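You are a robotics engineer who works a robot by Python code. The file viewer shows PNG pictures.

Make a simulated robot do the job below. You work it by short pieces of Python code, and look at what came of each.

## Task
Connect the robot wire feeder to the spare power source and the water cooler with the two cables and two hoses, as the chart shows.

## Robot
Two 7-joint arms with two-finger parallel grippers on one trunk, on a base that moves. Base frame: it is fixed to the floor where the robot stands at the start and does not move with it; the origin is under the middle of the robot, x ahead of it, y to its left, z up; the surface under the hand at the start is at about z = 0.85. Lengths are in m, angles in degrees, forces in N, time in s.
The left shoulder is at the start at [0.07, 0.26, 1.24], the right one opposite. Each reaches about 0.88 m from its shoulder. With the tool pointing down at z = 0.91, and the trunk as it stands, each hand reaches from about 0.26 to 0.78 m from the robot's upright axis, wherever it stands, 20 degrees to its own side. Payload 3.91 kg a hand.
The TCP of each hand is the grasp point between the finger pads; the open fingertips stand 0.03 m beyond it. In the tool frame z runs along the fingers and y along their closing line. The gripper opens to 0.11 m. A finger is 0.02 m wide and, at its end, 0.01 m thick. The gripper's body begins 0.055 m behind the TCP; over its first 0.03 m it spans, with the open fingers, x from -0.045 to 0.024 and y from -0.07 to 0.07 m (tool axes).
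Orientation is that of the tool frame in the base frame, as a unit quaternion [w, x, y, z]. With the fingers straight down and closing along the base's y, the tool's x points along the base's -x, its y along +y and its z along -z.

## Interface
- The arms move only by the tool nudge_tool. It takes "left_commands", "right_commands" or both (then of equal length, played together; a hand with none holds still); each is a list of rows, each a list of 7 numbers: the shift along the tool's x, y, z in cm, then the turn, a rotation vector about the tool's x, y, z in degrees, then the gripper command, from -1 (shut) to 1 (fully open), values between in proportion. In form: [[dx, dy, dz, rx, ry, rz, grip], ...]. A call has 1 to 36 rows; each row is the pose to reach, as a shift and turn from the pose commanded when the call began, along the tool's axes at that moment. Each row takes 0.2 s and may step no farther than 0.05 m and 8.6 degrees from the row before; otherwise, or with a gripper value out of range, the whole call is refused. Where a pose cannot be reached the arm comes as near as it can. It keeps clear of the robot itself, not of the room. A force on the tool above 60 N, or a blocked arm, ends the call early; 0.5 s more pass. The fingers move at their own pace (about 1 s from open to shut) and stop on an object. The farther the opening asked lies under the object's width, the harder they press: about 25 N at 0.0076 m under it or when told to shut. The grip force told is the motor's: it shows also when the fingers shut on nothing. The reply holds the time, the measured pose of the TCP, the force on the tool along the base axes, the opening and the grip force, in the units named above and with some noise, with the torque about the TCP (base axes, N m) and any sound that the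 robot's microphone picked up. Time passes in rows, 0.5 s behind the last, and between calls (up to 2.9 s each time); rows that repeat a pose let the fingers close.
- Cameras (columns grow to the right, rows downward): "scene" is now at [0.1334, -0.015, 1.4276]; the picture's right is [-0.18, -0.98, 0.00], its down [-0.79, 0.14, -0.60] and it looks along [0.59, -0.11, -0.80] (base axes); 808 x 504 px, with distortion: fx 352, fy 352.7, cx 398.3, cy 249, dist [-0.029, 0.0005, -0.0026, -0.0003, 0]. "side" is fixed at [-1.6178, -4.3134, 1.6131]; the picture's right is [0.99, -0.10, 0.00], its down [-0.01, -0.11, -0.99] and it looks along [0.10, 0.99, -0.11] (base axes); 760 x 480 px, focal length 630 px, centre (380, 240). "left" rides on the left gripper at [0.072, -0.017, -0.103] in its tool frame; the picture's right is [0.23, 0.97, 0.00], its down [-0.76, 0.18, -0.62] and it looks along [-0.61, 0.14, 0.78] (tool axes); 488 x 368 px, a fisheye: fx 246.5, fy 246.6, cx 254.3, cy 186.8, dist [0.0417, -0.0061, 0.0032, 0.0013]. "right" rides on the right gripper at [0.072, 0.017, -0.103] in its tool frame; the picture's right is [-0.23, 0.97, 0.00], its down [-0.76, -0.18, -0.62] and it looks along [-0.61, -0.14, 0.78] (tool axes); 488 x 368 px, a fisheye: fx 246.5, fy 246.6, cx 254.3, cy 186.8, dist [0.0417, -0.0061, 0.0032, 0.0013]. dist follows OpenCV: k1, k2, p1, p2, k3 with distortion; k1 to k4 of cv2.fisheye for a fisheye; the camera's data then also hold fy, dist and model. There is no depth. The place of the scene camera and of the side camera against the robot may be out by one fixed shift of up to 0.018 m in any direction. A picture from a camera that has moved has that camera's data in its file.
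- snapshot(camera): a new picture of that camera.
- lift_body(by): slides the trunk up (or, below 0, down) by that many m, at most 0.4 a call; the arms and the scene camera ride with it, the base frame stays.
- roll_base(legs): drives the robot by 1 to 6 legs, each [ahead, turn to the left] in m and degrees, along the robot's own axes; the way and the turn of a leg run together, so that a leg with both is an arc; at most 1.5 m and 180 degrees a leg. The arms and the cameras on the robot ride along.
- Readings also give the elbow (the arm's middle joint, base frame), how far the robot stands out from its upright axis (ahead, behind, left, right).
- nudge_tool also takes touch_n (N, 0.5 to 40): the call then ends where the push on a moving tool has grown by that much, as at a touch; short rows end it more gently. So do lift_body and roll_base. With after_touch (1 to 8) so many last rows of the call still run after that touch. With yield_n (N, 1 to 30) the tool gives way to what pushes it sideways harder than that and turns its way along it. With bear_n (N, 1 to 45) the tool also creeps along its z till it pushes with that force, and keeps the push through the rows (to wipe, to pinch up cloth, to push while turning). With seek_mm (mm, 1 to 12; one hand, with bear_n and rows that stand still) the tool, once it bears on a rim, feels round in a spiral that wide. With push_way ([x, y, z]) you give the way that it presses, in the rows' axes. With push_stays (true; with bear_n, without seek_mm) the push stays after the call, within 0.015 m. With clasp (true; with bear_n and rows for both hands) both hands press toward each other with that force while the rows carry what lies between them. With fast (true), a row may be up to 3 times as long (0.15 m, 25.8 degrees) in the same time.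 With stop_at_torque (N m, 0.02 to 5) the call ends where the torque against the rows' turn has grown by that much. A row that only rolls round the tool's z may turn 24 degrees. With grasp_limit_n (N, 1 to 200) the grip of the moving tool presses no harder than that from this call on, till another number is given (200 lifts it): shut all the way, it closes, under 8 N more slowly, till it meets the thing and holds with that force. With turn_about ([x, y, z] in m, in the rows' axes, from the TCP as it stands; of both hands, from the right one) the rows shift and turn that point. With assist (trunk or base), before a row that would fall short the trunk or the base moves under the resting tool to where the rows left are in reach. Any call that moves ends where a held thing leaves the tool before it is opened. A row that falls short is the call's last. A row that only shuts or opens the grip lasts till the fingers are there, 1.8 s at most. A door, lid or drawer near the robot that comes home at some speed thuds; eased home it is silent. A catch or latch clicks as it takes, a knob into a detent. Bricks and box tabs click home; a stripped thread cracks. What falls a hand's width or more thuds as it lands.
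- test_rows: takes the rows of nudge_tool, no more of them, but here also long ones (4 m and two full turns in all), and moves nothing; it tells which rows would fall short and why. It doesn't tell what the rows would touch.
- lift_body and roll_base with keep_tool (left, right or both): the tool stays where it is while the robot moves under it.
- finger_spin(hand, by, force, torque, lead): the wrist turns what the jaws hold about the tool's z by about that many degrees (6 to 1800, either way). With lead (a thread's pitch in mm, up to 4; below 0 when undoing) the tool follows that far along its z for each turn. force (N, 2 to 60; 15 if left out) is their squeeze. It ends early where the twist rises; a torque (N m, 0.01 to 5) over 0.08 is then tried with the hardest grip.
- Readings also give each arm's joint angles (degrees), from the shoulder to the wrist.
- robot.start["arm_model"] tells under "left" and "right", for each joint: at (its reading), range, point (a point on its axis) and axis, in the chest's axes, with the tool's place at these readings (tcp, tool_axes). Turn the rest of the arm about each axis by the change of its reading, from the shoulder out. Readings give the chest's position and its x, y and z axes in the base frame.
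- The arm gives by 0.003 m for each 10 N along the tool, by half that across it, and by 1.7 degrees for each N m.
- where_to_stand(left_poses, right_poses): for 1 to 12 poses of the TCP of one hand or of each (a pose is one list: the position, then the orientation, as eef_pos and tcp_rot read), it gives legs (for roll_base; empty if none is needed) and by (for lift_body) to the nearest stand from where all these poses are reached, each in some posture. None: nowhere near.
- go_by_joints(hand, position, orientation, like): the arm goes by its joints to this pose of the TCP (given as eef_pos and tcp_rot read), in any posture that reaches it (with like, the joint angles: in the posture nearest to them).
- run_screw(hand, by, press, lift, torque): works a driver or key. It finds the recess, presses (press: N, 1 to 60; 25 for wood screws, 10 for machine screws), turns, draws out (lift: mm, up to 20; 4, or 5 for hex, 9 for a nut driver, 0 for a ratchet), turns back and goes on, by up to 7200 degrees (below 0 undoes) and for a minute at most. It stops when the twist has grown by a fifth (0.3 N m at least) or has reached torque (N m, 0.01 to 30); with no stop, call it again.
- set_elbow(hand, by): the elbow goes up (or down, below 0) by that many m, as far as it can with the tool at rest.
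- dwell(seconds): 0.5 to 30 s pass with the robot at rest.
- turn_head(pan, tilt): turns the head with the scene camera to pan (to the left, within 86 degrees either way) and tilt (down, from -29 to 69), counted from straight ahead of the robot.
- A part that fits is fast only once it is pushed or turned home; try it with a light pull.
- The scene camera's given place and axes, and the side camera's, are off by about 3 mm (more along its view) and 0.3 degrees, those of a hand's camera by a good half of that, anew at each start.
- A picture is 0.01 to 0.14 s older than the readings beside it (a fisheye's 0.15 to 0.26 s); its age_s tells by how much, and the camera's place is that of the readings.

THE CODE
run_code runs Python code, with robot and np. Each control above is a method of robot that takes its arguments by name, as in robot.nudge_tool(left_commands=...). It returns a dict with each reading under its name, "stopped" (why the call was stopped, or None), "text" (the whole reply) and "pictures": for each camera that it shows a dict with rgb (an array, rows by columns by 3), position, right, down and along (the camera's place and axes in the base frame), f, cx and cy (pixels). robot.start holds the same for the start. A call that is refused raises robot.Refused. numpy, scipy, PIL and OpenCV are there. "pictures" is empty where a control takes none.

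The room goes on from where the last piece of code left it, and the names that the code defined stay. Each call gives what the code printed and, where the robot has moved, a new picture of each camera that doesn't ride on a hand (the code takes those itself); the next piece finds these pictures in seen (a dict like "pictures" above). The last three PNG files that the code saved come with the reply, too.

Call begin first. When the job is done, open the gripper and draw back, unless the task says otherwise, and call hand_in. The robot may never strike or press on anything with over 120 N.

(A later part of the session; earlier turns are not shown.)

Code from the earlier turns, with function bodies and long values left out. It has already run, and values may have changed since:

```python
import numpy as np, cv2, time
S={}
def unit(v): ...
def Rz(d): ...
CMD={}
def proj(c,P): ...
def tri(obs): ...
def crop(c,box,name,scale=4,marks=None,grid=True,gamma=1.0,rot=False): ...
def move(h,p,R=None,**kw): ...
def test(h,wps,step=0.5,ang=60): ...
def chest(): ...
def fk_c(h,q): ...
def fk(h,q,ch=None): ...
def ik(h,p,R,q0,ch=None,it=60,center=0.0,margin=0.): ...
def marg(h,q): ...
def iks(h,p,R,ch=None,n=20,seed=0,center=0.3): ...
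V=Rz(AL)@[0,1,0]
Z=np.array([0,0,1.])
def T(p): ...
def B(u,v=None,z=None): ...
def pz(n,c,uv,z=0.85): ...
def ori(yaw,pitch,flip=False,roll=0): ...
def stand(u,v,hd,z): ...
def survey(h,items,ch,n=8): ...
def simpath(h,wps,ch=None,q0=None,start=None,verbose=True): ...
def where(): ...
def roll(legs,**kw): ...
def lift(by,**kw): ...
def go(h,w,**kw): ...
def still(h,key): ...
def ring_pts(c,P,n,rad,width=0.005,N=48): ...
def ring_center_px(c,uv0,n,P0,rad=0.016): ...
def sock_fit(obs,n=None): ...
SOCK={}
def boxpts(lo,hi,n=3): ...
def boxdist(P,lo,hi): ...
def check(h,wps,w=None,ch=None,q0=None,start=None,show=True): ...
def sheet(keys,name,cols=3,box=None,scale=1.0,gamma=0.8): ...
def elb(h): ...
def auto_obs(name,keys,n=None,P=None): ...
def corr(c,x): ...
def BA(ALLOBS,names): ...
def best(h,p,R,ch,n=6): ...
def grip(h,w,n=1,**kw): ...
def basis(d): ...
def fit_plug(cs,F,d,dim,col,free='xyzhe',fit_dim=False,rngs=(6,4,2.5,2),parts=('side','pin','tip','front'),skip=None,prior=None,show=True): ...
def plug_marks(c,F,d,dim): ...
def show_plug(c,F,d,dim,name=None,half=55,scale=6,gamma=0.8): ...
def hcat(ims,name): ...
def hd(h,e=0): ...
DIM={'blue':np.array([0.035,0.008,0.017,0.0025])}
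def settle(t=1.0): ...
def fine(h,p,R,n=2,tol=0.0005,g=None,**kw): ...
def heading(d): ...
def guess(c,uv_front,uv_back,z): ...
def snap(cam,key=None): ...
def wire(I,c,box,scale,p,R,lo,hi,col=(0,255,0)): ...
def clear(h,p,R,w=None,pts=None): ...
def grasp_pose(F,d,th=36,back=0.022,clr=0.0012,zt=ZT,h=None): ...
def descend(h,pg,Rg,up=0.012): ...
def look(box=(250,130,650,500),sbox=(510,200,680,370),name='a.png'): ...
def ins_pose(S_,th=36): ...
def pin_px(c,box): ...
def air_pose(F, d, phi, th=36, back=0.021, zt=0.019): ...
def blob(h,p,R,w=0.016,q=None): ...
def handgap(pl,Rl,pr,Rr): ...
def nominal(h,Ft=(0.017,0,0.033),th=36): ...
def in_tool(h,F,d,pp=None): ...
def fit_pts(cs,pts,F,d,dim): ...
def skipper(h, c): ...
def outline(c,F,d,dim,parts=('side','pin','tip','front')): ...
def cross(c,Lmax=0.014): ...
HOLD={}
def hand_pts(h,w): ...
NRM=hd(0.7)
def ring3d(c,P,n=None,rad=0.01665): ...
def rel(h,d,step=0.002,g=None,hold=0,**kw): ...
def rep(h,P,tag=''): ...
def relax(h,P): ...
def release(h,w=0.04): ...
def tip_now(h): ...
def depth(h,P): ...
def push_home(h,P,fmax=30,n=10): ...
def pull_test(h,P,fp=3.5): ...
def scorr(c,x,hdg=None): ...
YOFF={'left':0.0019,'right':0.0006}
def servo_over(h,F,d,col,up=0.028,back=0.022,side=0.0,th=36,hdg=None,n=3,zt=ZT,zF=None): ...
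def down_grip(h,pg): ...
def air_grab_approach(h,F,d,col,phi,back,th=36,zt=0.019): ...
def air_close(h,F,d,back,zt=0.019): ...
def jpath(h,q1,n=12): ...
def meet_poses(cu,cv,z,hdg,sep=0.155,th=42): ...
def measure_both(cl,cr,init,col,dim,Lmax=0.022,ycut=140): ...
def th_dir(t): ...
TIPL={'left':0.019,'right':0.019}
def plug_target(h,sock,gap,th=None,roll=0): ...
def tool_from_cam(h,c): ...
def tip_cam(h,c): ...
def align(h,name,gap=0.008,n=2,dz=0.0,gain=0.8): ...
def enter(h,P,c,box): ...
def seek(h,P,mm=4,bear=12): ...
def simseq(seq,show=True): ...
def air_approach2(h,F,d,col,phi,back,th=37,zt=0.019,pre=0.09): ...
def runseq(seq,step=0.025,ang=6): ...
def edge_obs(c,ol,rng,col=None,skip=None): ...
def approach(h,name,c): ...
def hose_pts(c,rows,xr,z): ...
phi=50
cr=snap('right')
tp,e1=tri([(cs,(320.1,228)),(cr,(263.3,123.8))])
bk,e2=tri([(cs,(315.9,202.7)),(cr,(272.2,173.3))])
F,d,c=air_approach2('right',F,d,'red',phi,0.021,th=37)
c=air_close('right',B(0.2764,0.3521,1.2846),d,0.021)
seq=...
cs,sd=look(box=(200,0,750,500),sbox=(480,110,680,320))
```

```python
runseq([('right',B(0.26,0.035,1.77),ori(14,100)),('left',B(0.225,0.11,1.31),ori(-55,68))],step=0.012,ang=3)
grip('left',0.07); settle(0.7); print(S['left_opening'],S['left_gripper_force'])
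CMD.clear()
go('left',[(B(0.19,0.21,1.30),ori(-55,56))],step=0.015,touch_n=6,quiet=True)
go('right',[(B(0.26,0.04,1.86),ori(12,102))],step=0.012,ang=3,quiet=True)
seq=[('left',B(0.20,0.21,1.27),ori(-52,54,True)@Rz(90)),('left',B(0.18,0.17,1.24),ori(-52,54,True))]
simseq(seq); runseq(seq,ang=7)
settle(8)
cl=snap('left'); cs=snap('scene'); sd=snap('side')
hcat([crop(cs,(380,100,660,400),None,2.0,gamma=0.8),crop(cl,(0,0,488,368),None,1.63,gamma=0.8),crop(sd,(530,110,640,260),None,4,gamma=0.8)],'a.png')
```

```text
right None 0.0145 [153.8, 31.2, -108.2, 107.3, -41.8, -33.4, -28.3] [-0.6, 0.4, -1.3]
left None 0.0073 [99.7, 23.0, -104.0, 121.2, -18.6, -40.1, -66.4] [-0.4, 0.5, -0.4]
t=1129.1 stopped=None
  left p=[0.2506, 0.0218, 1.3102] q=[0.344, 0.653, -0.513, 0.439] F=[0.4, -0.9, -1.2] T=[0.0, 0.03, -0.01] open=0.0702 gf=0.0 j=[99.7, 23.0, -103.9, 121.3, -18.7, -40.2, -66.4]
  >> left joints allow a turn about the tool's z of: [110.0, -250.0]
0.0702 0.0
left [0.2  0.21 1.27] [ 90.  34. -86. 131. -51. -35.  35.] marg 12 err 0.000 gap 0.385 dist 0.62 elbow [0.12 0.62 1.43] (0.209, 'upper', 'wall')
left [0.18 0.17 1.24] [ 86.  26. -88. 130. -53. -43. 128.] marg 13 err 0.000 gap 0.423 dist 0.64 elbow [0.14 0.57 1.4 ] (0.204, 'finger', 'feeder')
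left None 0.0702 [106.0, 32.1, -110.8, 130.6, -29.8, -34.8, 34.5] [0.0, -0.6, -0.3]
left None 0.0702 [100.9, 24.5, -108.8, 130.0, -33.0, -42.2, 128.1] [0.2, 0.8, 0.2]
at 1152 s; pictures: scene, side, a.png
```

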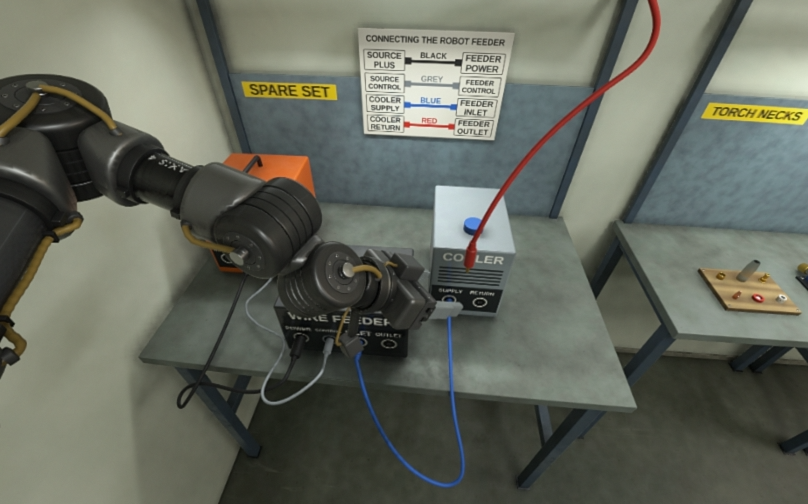

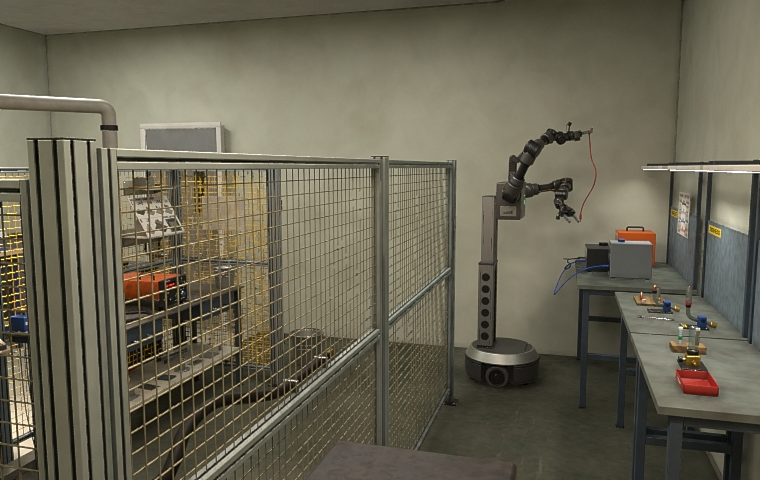

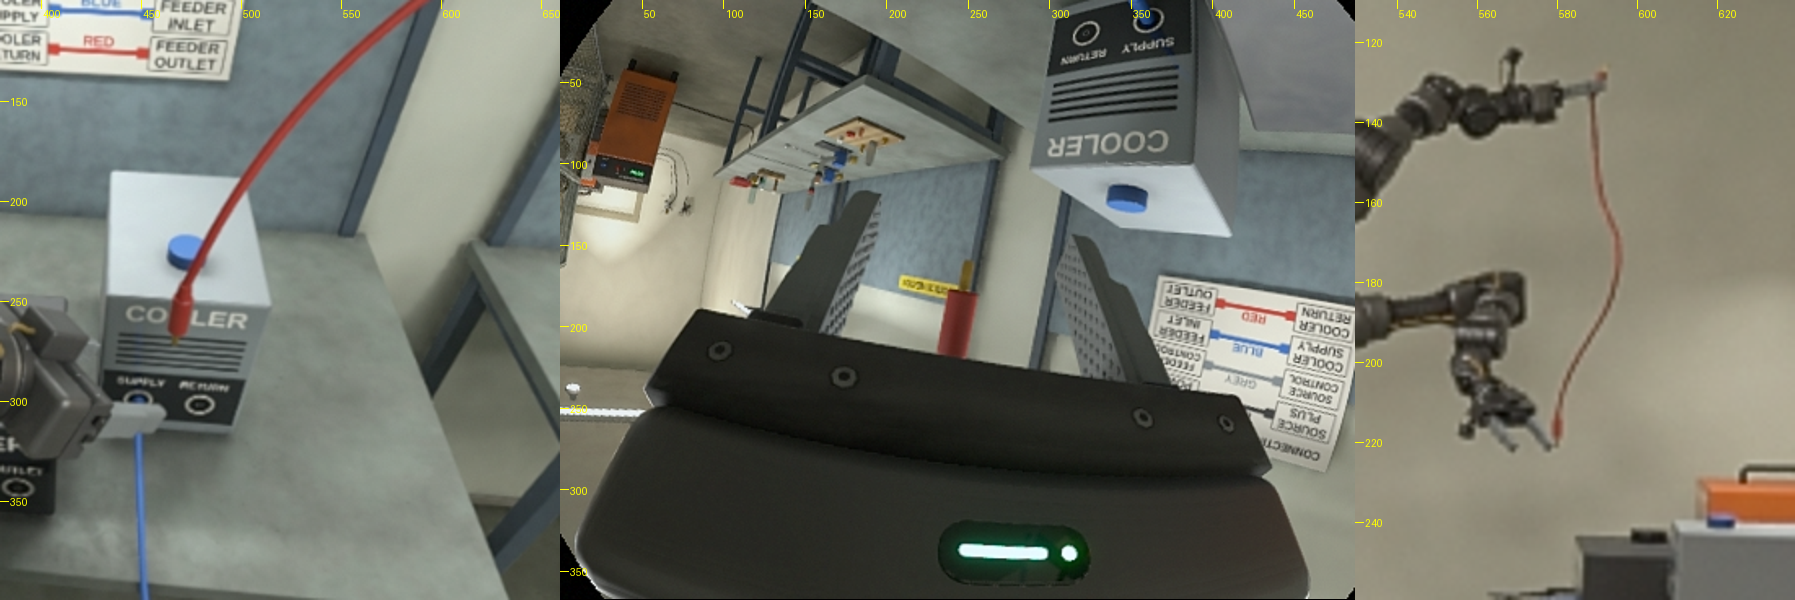

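```python
X,e=tri([(cs,(468.3,266)),(cl,(248,178))]); print(T(X),e)
pg,Rg=air_pose(X,-Z,-52)
go('left',[(pg-hd(-52)*0.10,Rg)],step=0.012,quiet=True); settle(4)
cl=snap('left'); cs=snap('scene')
F,d,dm=fit_plug([cs,cl],X,-Z,DIM['red'],'red',rngs=(5,3,2,2)); Fs,ds=F,d; print(T(d))
hcat([show_plug(c,F,d,DIM['red'],half=45,scale=6.5) for c in (cs,cl)],'a.png')
```

```text
[0.2369 0.1088 1.2432] [1.2, 2.3]
F [0.2394 0.1078 1.2451] head 146.4 elev -88.2 dim [0.035  0.008  0.0172 0.0025] n 78 med 0.21
[-0.0258  0.0172 -0.9995]
at 1157 s; pictures: scene, side, a.png
```

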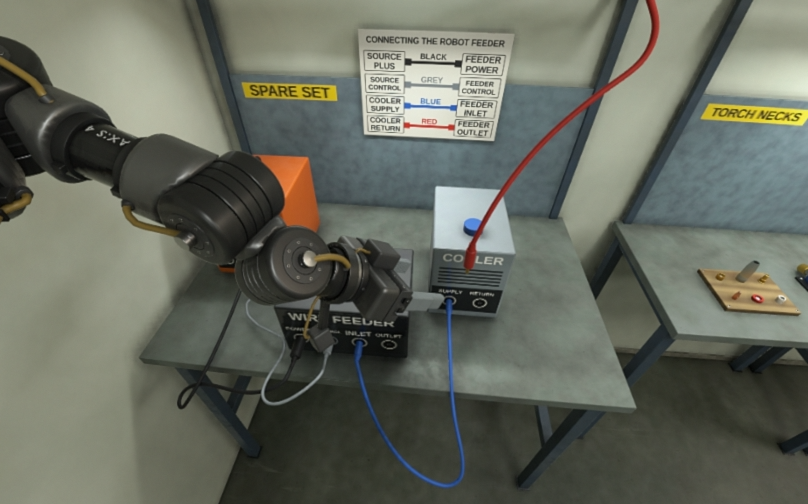

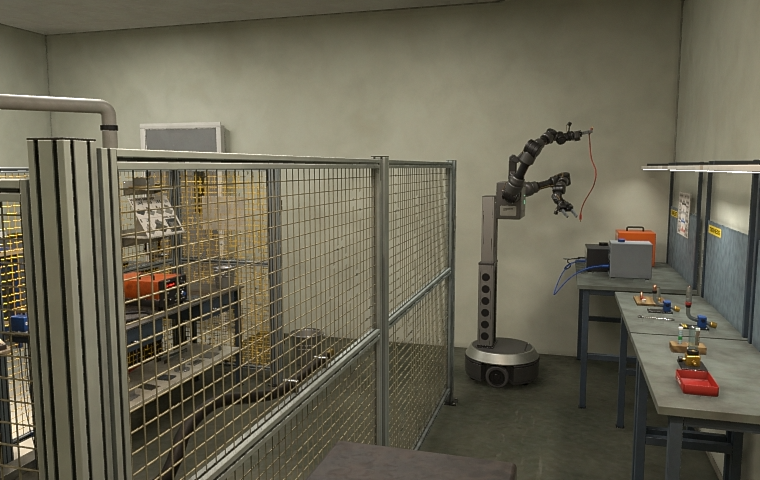

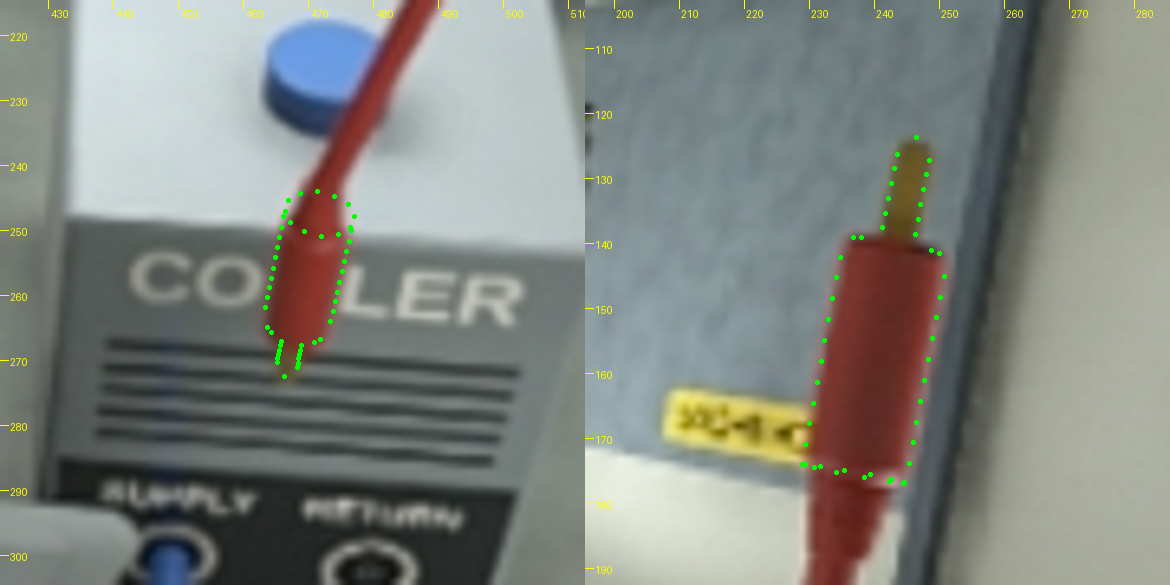

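```python
F,d,c=air_approach2('left',Fs,unit(ds-Z),'red',-52,0.021,th=37)
show_plug(c,F,d,DIM['red'],'a.png',half=90,scale=4)
```

```text
[0.174 0.189 1.279] [ 107.   27. -105.  134.  -42.  -36.  137.] minmarg 10 err [0.    0.005] elbow [0.12 0.57 1.52]
   [0.204 0.15  1.278] [ 99.  22. -96. 124. -48. -34. 133.] minmarg 15 err [0.    0.005] elbow [0.14 0.55 1.48]
   [0.229 0.118 1.278] [ 96.  18. -92. 116. -49. -32. 129.] minmarg 28 err [0.    0.003] elbow [0.15 0.52 1.46]
clearance [(0.226, 'finger/cooler'), (0.237, 'finger/feeder'), (0.253, 'upper/wall'), (0.258, 'finger/cap')] q [ 98.  18. -95. 116. -46. -31. 129.]
F [0.2409 0.108  1.2456] head 148.4 elev -89.3 dim [0.035  0.008  0.0172 0.0025] n 39 med 0.15
grasp point in tool [-0.   3.7 18.6] want [0, 1.9, 19.0]
    left F_t [16.7  3.7 31.3] theta 37.3 yaw -0.0 tip_t [30.4  3.7 41.7]
at 1162 s; pictures: scene, side, a.png
```

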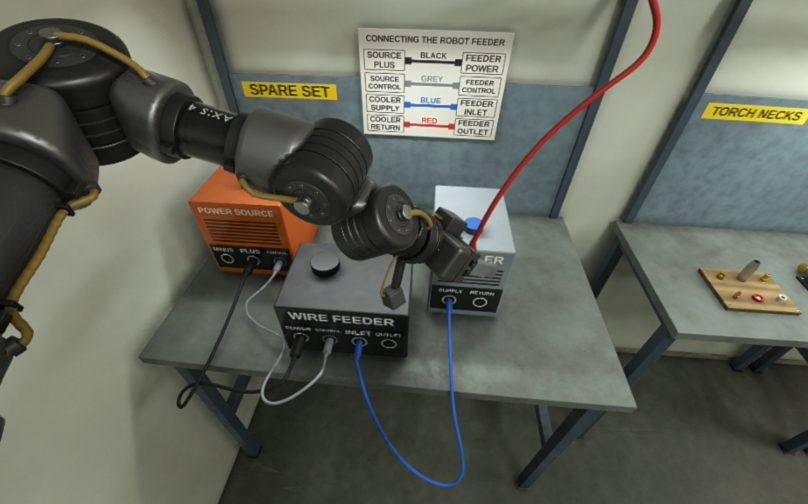

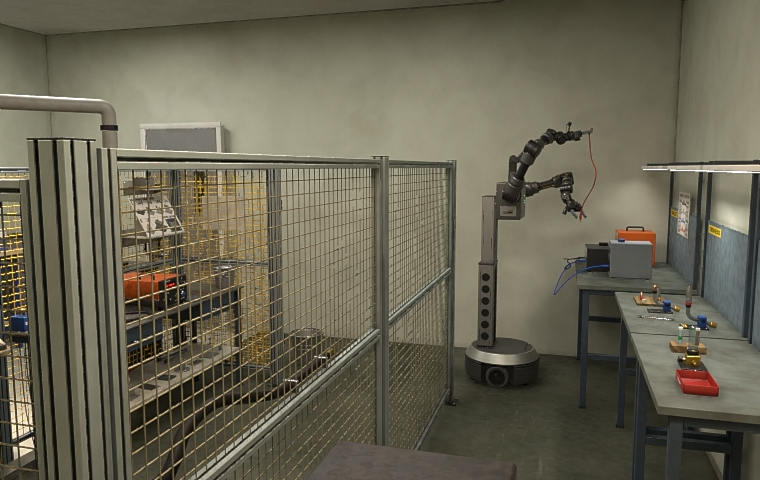

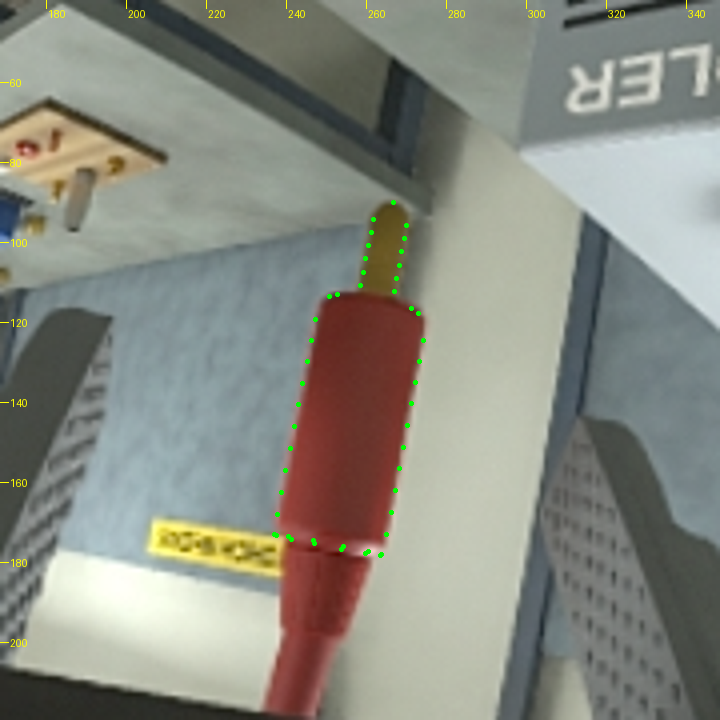

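```python
c=air_close('left',F,d,0.021)
assert 0.012<S['left_opening']<0.017
pl,Rl,pr,Rr=meet_poses(0.27,0.19,1.27,0)
seq=[('right',B(0.25,-0.02,1.68),ori(15,85)),
('left',B(0.23,0.20,1.29),ori(-50,54,True)@Rz(90)),
('right',B(0.24,-0.07,1.45),ori(30,60)),
('left',B(0.25,0.27,1.28),ori(-50,45)),
('right',B(0.25,0.02,1.30),ori(50,45)),
('left',pl,Rl),('right',pr,Rr)]
simseq(seq); CMD.clear(); runseq(seq)
settle(1.5)
cl=snap('left'); cr=snap('right')
init={h:nominal(h,(0.017,YOFF[h],0.0316),37) for h in('left','right')}
ims=[]
for h,c,co in(('left',cl,cr),('right',cr,cl)):
    F0,d0=init[h]
    def sk(uv,tag,h=h):
        if tag=='side' and 200<uv[0]<300: return uv[1]>135
        if tag=='side' and h=='left': return uv[1]>52 and uv[0]<138
        if tag=='side' and h=='right': return uv[1]>58 and uv[0]>372
        return False
    F,d,dm=fit_plug([c,cross(co,0.028)],F0,d0,DIM['red'],'red',skip=sk,rngs=(4,2.5,2,1.5),show=True,prior=lambda F2,d2,d0=d0:list((d2-d0)*5)); HOLD[h]=in_tool(h,F,d); TIPL[h]=0.0172
    ims+=[show_plug(x,F,d,dm,half=40,scale=5.4,gamma=0.9) for x in(c,co)]
hcat(ims,'a.png')
```

```text
t=1163.2 stopped=None
  left p=[0.2569, 0.0283, 1.279] q=[0.351, 0.535, 0.722, -0.263] F=[-0.4, -0.1, -0.4] T=[-0.01, -0.01, 0.02] open=0.0142 gf=25.1 j=[107.3, 16.8, -107.4, 116.8, -35.8, -29.6, 133.2]
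  >> left joints allow a turn about the tool's z of: [310.0, -40.0]
right [ 0.25 -0.02  1.68] [136.  42. -83. 115. -65. -26. -32.] marg 19 err 0.000 gap 0.261 dist 0.55 elbow [-0.05 -0.31  1.64] (0.44, 'finger', 'lamp')
left [0.23 0.2  1.29] [ 95.  32. -88. 125. -50. -31.  36.] marg 19 err 0.000 gap 0.266 dist 0.45 elbow [0.12 0.6  1.45] (0.222, 'upper', 'wall')
right [ 0.24 -0.07  1.45] [116.  58. -85. 125. -57. -10. -51.] marg 19 err 0.000 gap 0.235 dist 0.42 elbow [-0.06 -0.39  1.52] (0.378, 'finger', 'cooler')
left [0.25 0.27 1.28] [ 97.  40. -88. 121. -55. -17. -59.] marg 19 err 0.000 gap 0.238 dist 0.38 elbow [0.1  0.65 1.46] (0.178, 'upper', 'wall')
right [0.25 0.02 1.3 ] [ 99.  45. -88. 117. -52.  -6. -70.] marg 19 err 0.000 gap 0.175 dist 0.35 elbow [ 0.03 -0.33  1.47] (0.247, 'finger', 'cooler')
left [0.27 0.27 1.27] [ 97.  37. -89. 115. -56. -14. -62.] marg 28 err 0.000 gap 0.175 dist 0.25 elbow [0.11 0.63 1.46] (0.192, 'upper', 'wall')
right [0.27 0.11 1.27] [ 97.  29. -89. 109. -54. -12. -65.] marg 29 err 0.000 gap 0.080 dist 0.22 elbow [ 0.09 -0.25  1.46] (0.212, 'finger', 'cooler')
right None 0.0145 [149.8, 40.9, -103.9, 115.9, -51.4, -22.8, -27.9] [0.5, 0.6, -0.1]
left None 0.0142 [113.1, 28.5, -116.2, 125.3, -26.4, -29.8, 38.2] [-0.1, 0.3, 0.2]
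right None 0.0145 [134.6, 56.8, -112.2, 126.5, -41.5, -9.8, -49.1] [0.5, 0.7, -1.2]
left None 0.0142 [118.4, 34.6, -122.8, 121.9, -28.0, -15.6, -55.4] [1.2, -0.1, -0.4]
right None 0.0145 [117.0, 42.5, -116.3, 118.8, -32.6, -4.5, -65.4] [-0.2, 0.3, -0.6]
left None 0.0142 [117.3, 32.0, -122.9, 116.0, -29.3, -10.4, -56.3] [-0.5, 0.0, -1.2]
right None 0.0145 [112.5, 26.1, -114.8, 111.0, -33.6, -8.5, -58.1] [-0.3, -0.2, 0.3]
F [0.2924 0.2396 1.2565] head -49.6 elev 4.1 dim [0.035  0.008  0.0172 0.0025] n 60 med 0.25
    left F_t [18.7  0.5 30.1] theta 37.9 yaw -0.7 tip_t [32.3  0.3 40.7]
F [0.2899 0.1399 1.2588] head 49.8 elev 6.5 dim [0.035  0.008  0.0172 0.0025] n 57 med 0.37
    right F_t [18.   0.5 32.7] theta 35.4 yaw 0.1 tip_t [32.   0.5 42.6]
at 1182 s; pictures: scene, side, a.png
```

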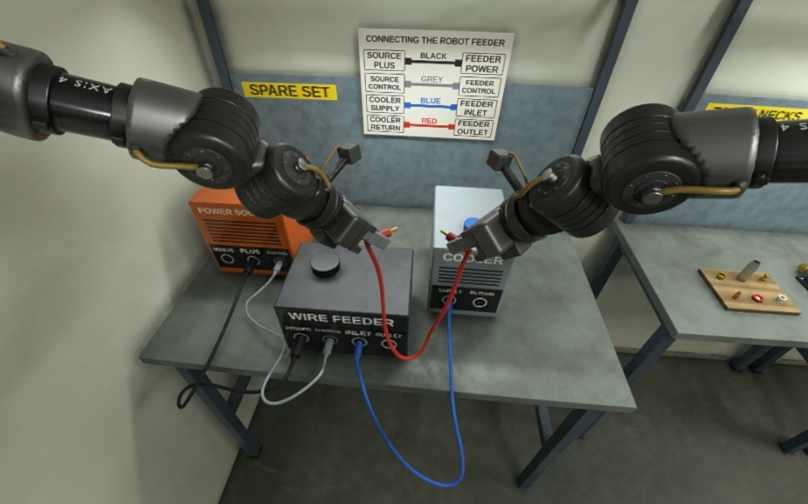

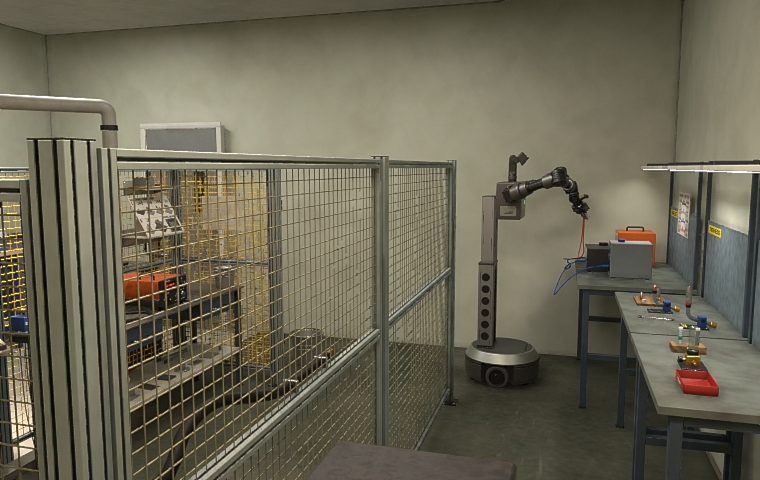

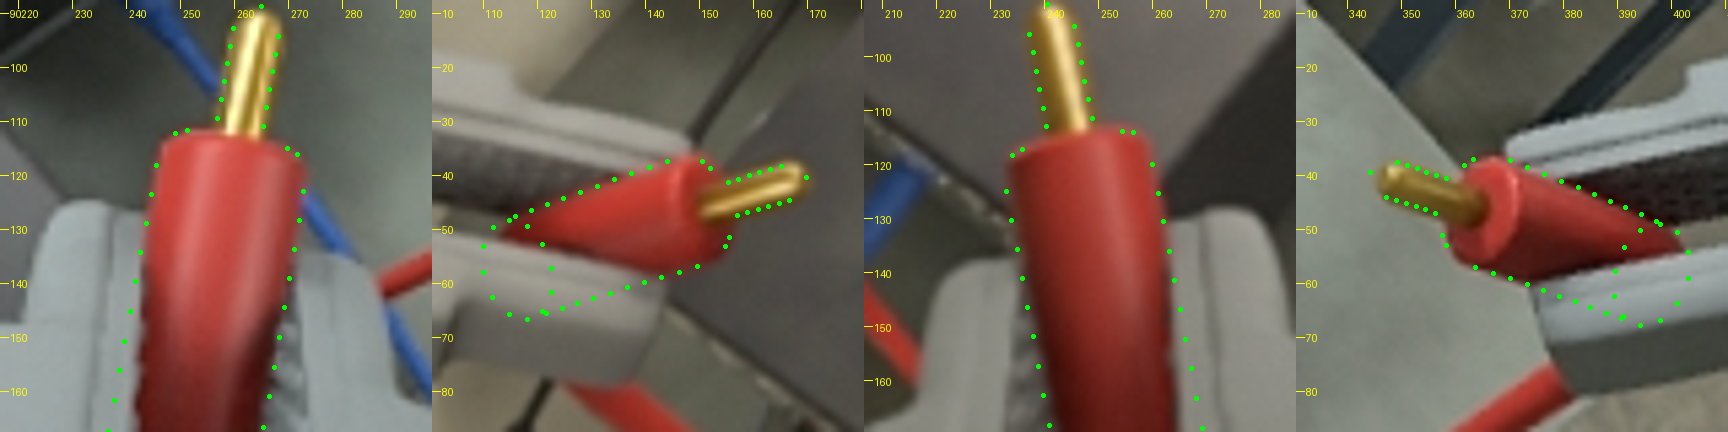

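```python
runseq([('right',B(0.24,0.02,1.29),ori(35,40)),('left',B(0.21,0.27,1.29),ori(-45,42))])
lift(-0.085); roll([[0.012,0]],touch_n=15)
p,R=plug_target('right',SOCK['return'],0.03)
p2,_=plug_target('right',SOCK['return'],-0.0172)
seq=[('right',B(0.29,0.01,1.10),ori(10,36)),
('left',B(0.17,0.27,1.12),ori(-45,42)),
('right',B(0.33,0.02,0.97),R),
('right',p,R),('right',p2,R)]
simseq(seq)
for h in('left','right'): check(h,[(a,b) for hh,a,b in seq if hh==h],w=0.015)
```

```text
right None 0.0145 [119.7, 36.3, -116.9, 123.2, -42.9, -14.0, -43.6] [0.0, 0.6, -1.1]
left None 0.0142 [122.9, 31.9, -121.3, 130.1, -36.2, -20.0, -40.3] [1.0, -0.3, -0.9]
t=1186.5 stopped=None
  left p=[0.2958, 0.1727, 1.2027] q=[0.2, 0.779, -0.512, 0.302] F=[-0.4, -1.3, -0.9] T=[0.02, 0.0, 0.04] open=0.0142 gf=24.9 j=[123.7, 31.5, -122.5, 129.9, -35.1, -19.7, -40.4]
  right p=[0.2279, -0.0678, 1.2048] q=[-0.04, 0.934, 0.111, 0.338] F=[-0.6, 0.6, 0.0] T=[-0.01, -0.02, 0.01] open=0.0145 gf=24.9 j=[120.3, 36.1, -117.7, 123.2, -42.2, -13.9, -43.6]
chest z 1.3373
t=1187.4 stopped=None
  left p=[0.3096, 0.1662, 1.2018] q=[0.199, 0.78, -0.512, 0.3] F=[0.7, -0.4, -0.4] T=[0.03, 0.02, -0.01] open=0.0142 gf=25.1 j=[123.7, 31.5, -122.6, 129.9, -35.0, -19.7, -40.4]
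  right p=[0.2412, -0.0743, 1.2027] q=[-0.041, 0.934, 0.111, 0.336] F=[-0.5, 0.0, 0.2] T=[0.02, 0.02, 0.04] open=0.0145 gf=24.5 j=[120.2, 36.2, -117.7, 123.2, -42.2, -13.9, -43.6]
stand [-0.2907  0.1895 -2.9   ] chest z 1.3376
right [0.29 0.01 1.1 ] [ 100.   28. -107.  113.  -63.  -31.  -21.] marg 21 err 0.000 gap 0.160 dist 0.28 elbow [ 0.11 -0.24  1.39] (0.119, 'finger', 'cooler')
left [0.17 0.27 1.12] [ 101.   34. -107.  140.  -52.  -39.  -37.] marg 4 err 0.000 gap 0.165 dist 0.29 elbow [0.13 0.61 1.39] (0.124, 'finger', 'feeder')
right [0.33 0.02 0.97] [  79.   22. -101.   92.  -57.  -42.  -32.] marg 22 err 0.000 gap 0.161 dist 0.33 elbow [ 0.12 -0.21  1.26] (0.08, 'finger', 'cooler')
right [0.36 0.02 0.93] [ 72.  21. -96.  82. -49. -43. -46.] marg 31 err 0.000 gap 0.163 dist 0.36 elbow [ 0.11 -0.2   1.22] (0.053, 'finger', 'cooler')
right [0.4  0.02 0.93] [ 71.  17. -91.  69. -46. -38. -57.] marg 36 err 0.000 gap 0.174 dist 0.39 elbow [ 0.11 -0.17  1.21] (0.006, 'finger', 'cooler')
clearance [(0.12, 'finger/feeder'), (0.169, 'body/feeder'), (0.211, 'finger/knob'), (0.212, 'upper/wall')] q [ 103.   33. -110.  139.  -49.  -39.  -37.]
clearance [(0.006, 'finger/cooler'), (0.018, 'cam/cooler'), (0.043, 'body/cooler'), (0.054, 'finger/table')] q [ 74.  17. -97.  69. -45. -35. -53.]
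at 1187 s; pictures: scene, side
```

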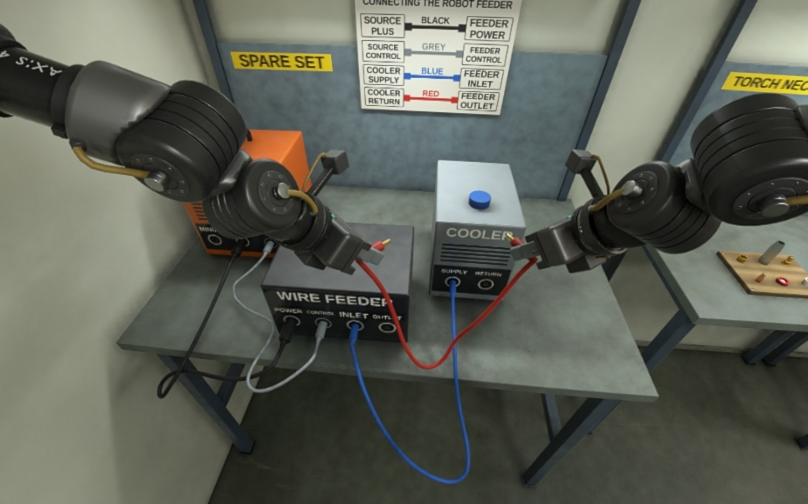

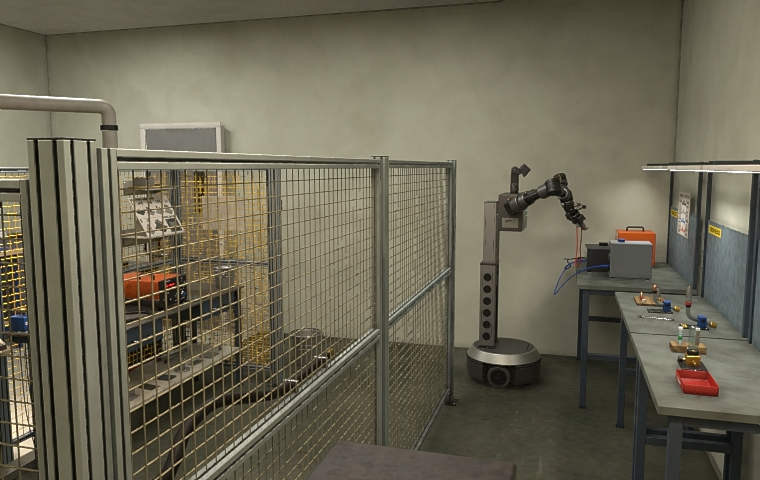

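```python
seq[1]=('left',B(0.20,0.26,1.13),ori(-45,42))
CMD.clear(); runseq(seq[:2],step=0.02,ang=5)
go('right',[(a,b) for _,a,b in seq[2:4]],step=0.01,ang=4,touch_n=8); settle(1); elb('right')
cr=snap('right'); cs=snap('scene')
hcat([crop(cs,(250,150,650,470),None,2.0,gamma=0.8),crop(cr,(100,0,380,220),None,2.9,gamma=0.75,marks=proj(cr,[SOCK['return'],tip_cam('right',cr)]))],'a.png')
```

```text
right None 0.0145 [109.3, 23.7, -122.8, 114.0, -50.0, -28.2, -17.7] [-0.3, -0.2, -0.7]
left None 0.0142 [114.0, 28.1, -125.6, 132.8, -32.1, -33.3, -42.3] [-0.6, -0.6, -0.7]
t=1200.7 stopped=None
  right p=[0.3384, -0.1099, 0.9356] q=[0.053, 0.937, -0.171, 0.301] F=[-0.4, -0.4, 0.0] T=[-0.02, 0.01, 0.0] open=0.0145 gf=25.5 j=[87.5, 14.2, -125.2, 84.0, -38.6, -31.3, -26.9]
  >> right joints allow a turn about the tool's z of: [360.0, -160.0]
right j [87.5, 14.2, -125.2, 84.1, -38.7, -31.4, -26.9] elbow [ 0.135 -0.162  1.3  ] left extent v 0.684
at 1202 s; pictures: scene, side, a.png
```

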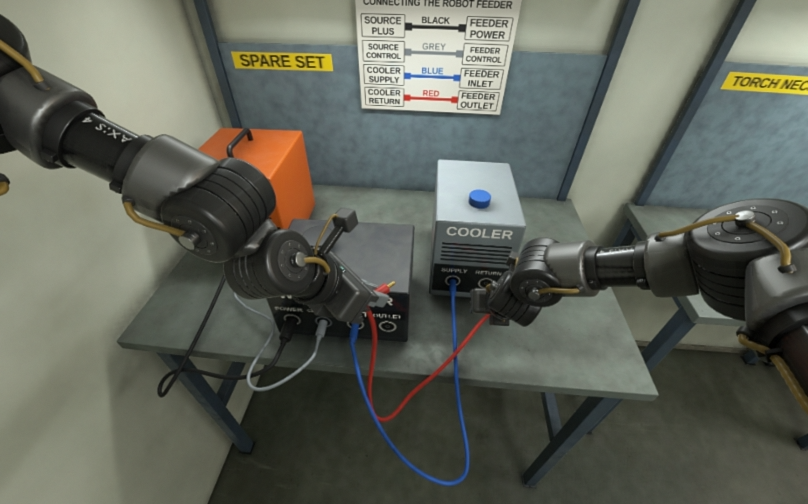

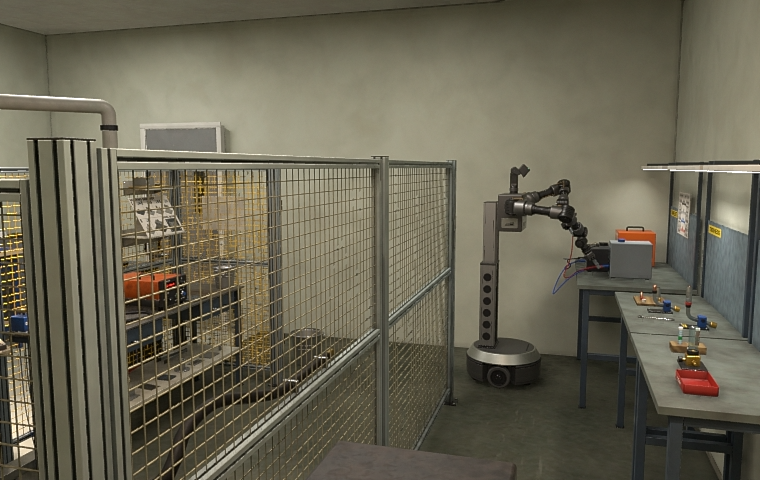

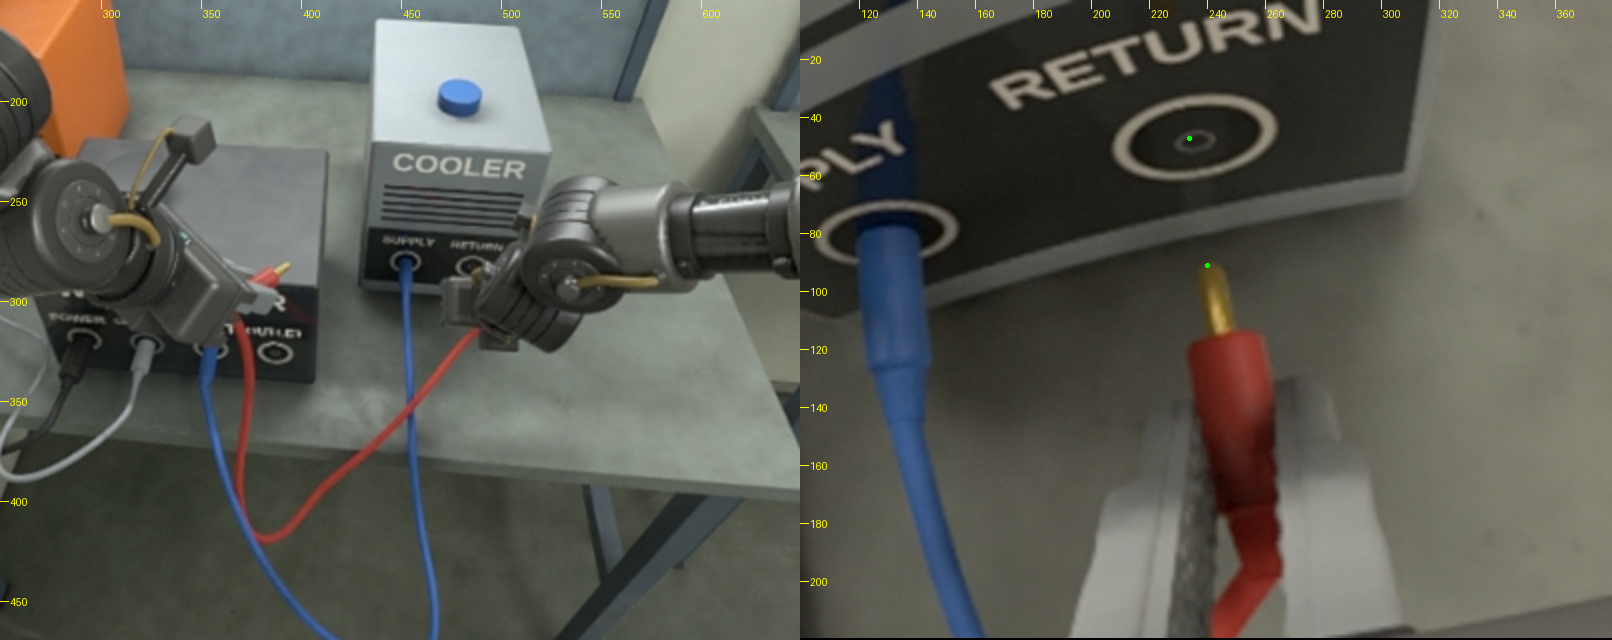

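```python
P,c=approach('right','return',cr)
```

```text
[ 0.1 -0.9 -1.9] 72 0.17002691357199334
[-20.5   1.5   4.8]
ring-map [1.7 0.2 0. ] 72 0.22 err [-3.8 -0.6  0.3]
at 1204 s; pictures: scene, side, a.png
```

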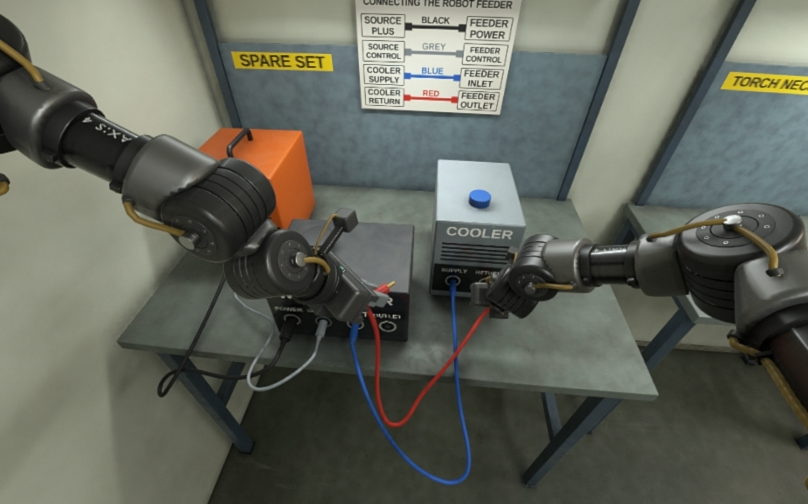

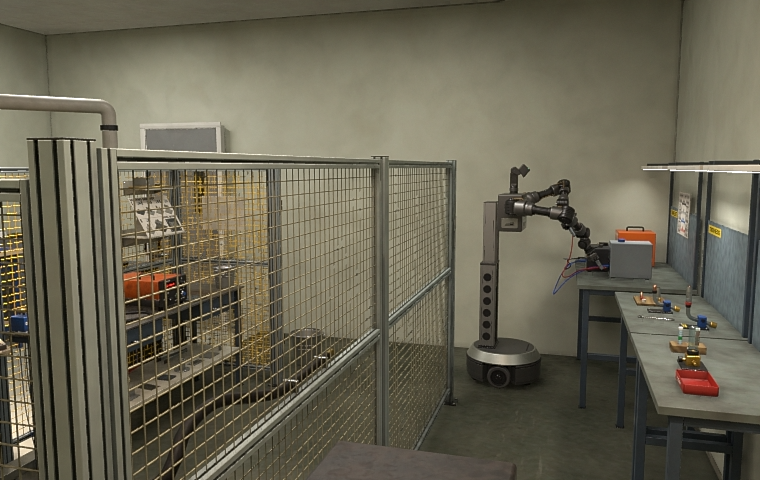

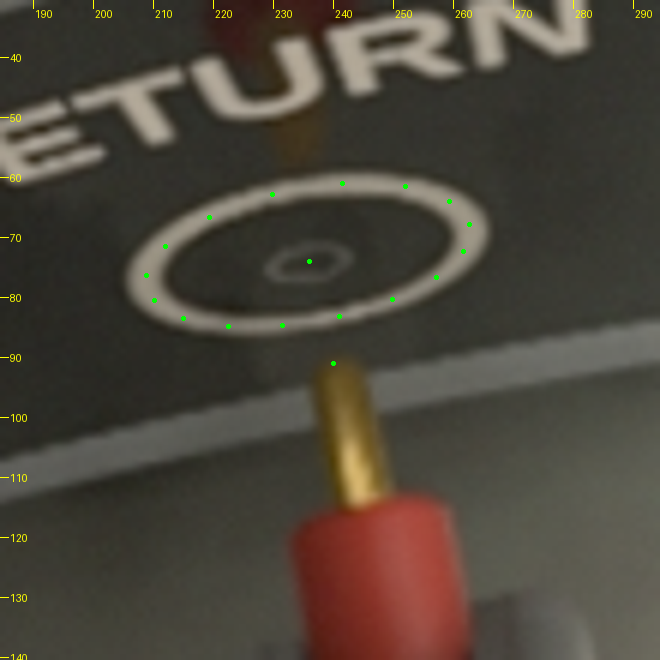

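```python
rel('right',V*0.0007+NRM*0.003,step=0.002,hold=1,touch_n=5); settle(0.6); c=snap('right')
P2,k,e=ring3d(c,P); print((T(tip_cam('right',c)-P2)*1000).round(1)); P=P2
r=enter('right',P,c,(190,50,300,160))
```

```text
[-9.3  0.5  0.2]
 tip-ring mm [ 4.6  2.2 -1. ] F [-4.1 -0.2  0.9] Tq [-0.05  0.02 -0.01] open 0.0145 |
at 1210 s; pictures: scene, side, a.png
```

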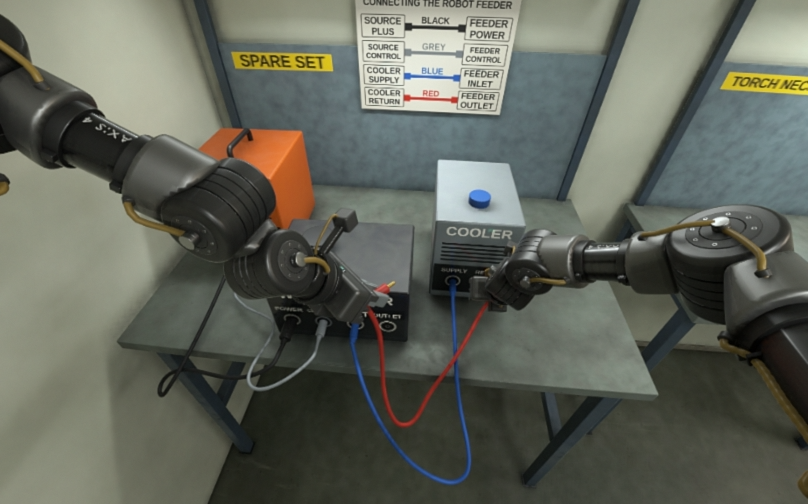

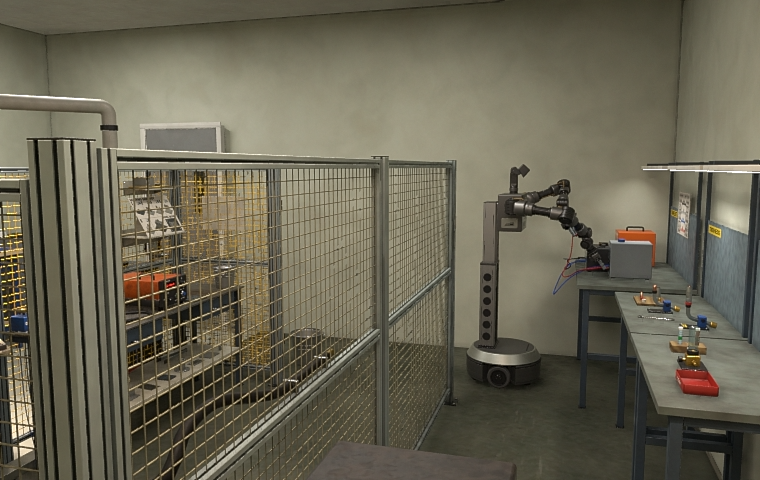

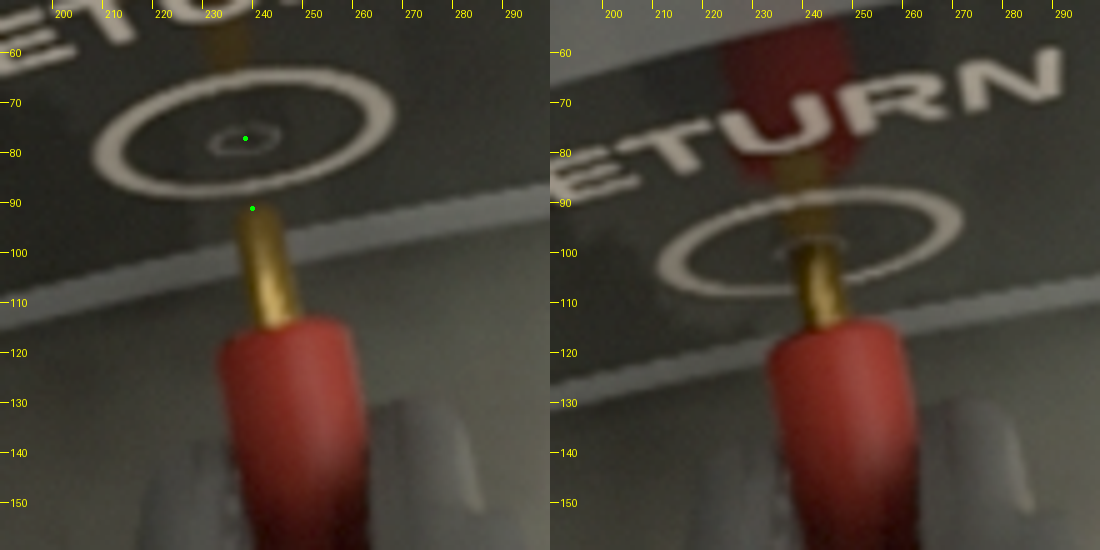

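```python
ok=push_home('right',P,fmax=30,n=12); print(ok)
c=snap('right'); crop(c,(190,60,300,170),'a.png',6,gamma=0.7)
```

```text
tip-ring mm [ 8.4 -0.1 -0.5] F [-3.6 -0.6  0.4] Tq [-0.01  0.01 -0.08] open 0.0145 | 
 tip-ring mm [ 9.  -0.3 -0.5] F [-6.   0.5  1.2] Tq [-0.    0.09 -0.09] open 0.0145 | 
 tip-ring mm [10.6  0.6 -0.5] F [-9.8 -0.5  1. ] Tq [-0.02  0.09 -0.1 ] open 0.0145 | 
 tip-ring mm [11.9  1.6 -1.3] F [-14.4   0.2   1.4] Tq [-0.04  0.13 -0.01] open 0.0145 | 
 tip-ring mm [15.2  1.3 -1.6] F [-11.8   0.2   1.1] Tq [-0.    0.15 -0.04] open 0.0145 | heard: snap
home tip-ring mm [15.3  1.2 -1.7] F [-5.  -1.2  3.7] Tq [ 0.    0.02 -0.07] open 0.0145 | stopped in row 6 (right hand): the force on the tool changed by as much as was asked; the commanded pose now lies on the row's line, as far along as the tool got
True
at 1218 s; pictures: scene, side, a.png
```

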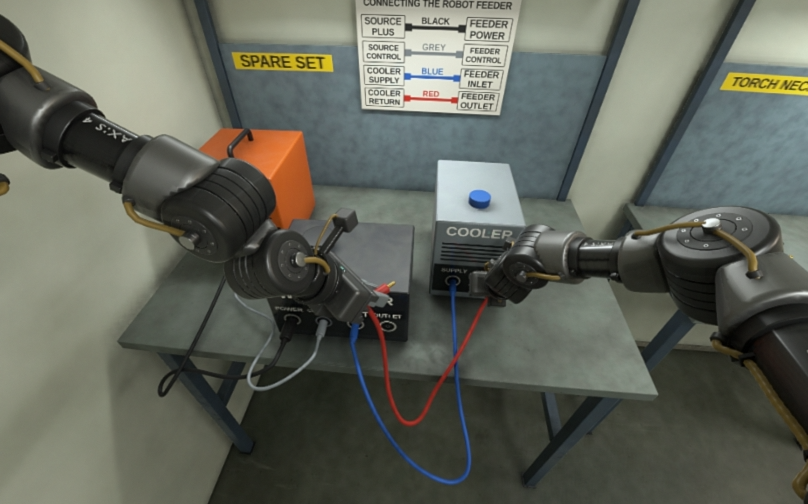

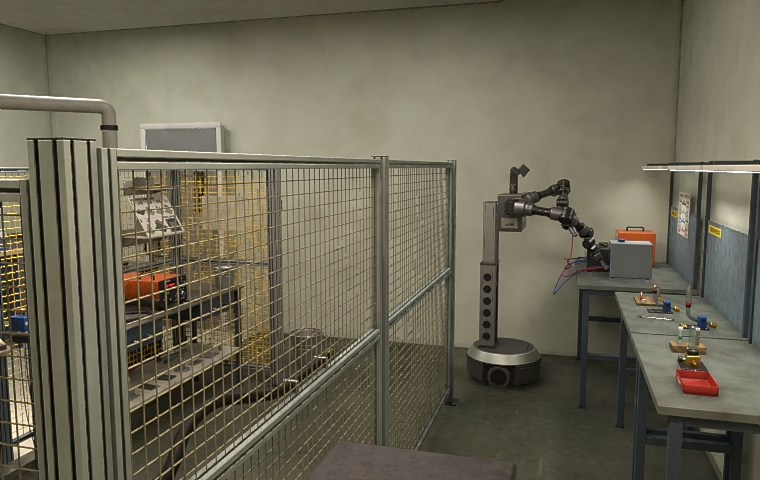

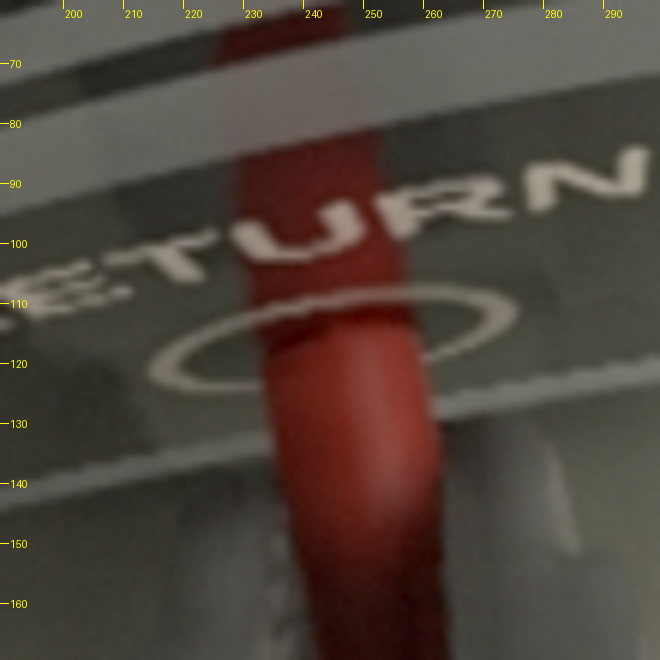

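```python
c1=pull_test('right',P,fp=3.0)
c=snap('right'); hcat([crop(x,(190,60,300,170),None,5,gamma=0.7) for x in (c1,c)],'a.png')
```

```text
pull tip-ring mm [15.3  1.2 -1.4] F [3.1 1.  3.8] Tq [-0.04 -0.17 -0.07] open 0.0145 | 
relaxed tip-ring mm [15.3  1.2 -1.5] F [-0.9 -0.4  3.1] Tq [-0.   -0.11 -0.04] open 0.0145 |
at 1223 s; pictures: scene, side, a.png
```

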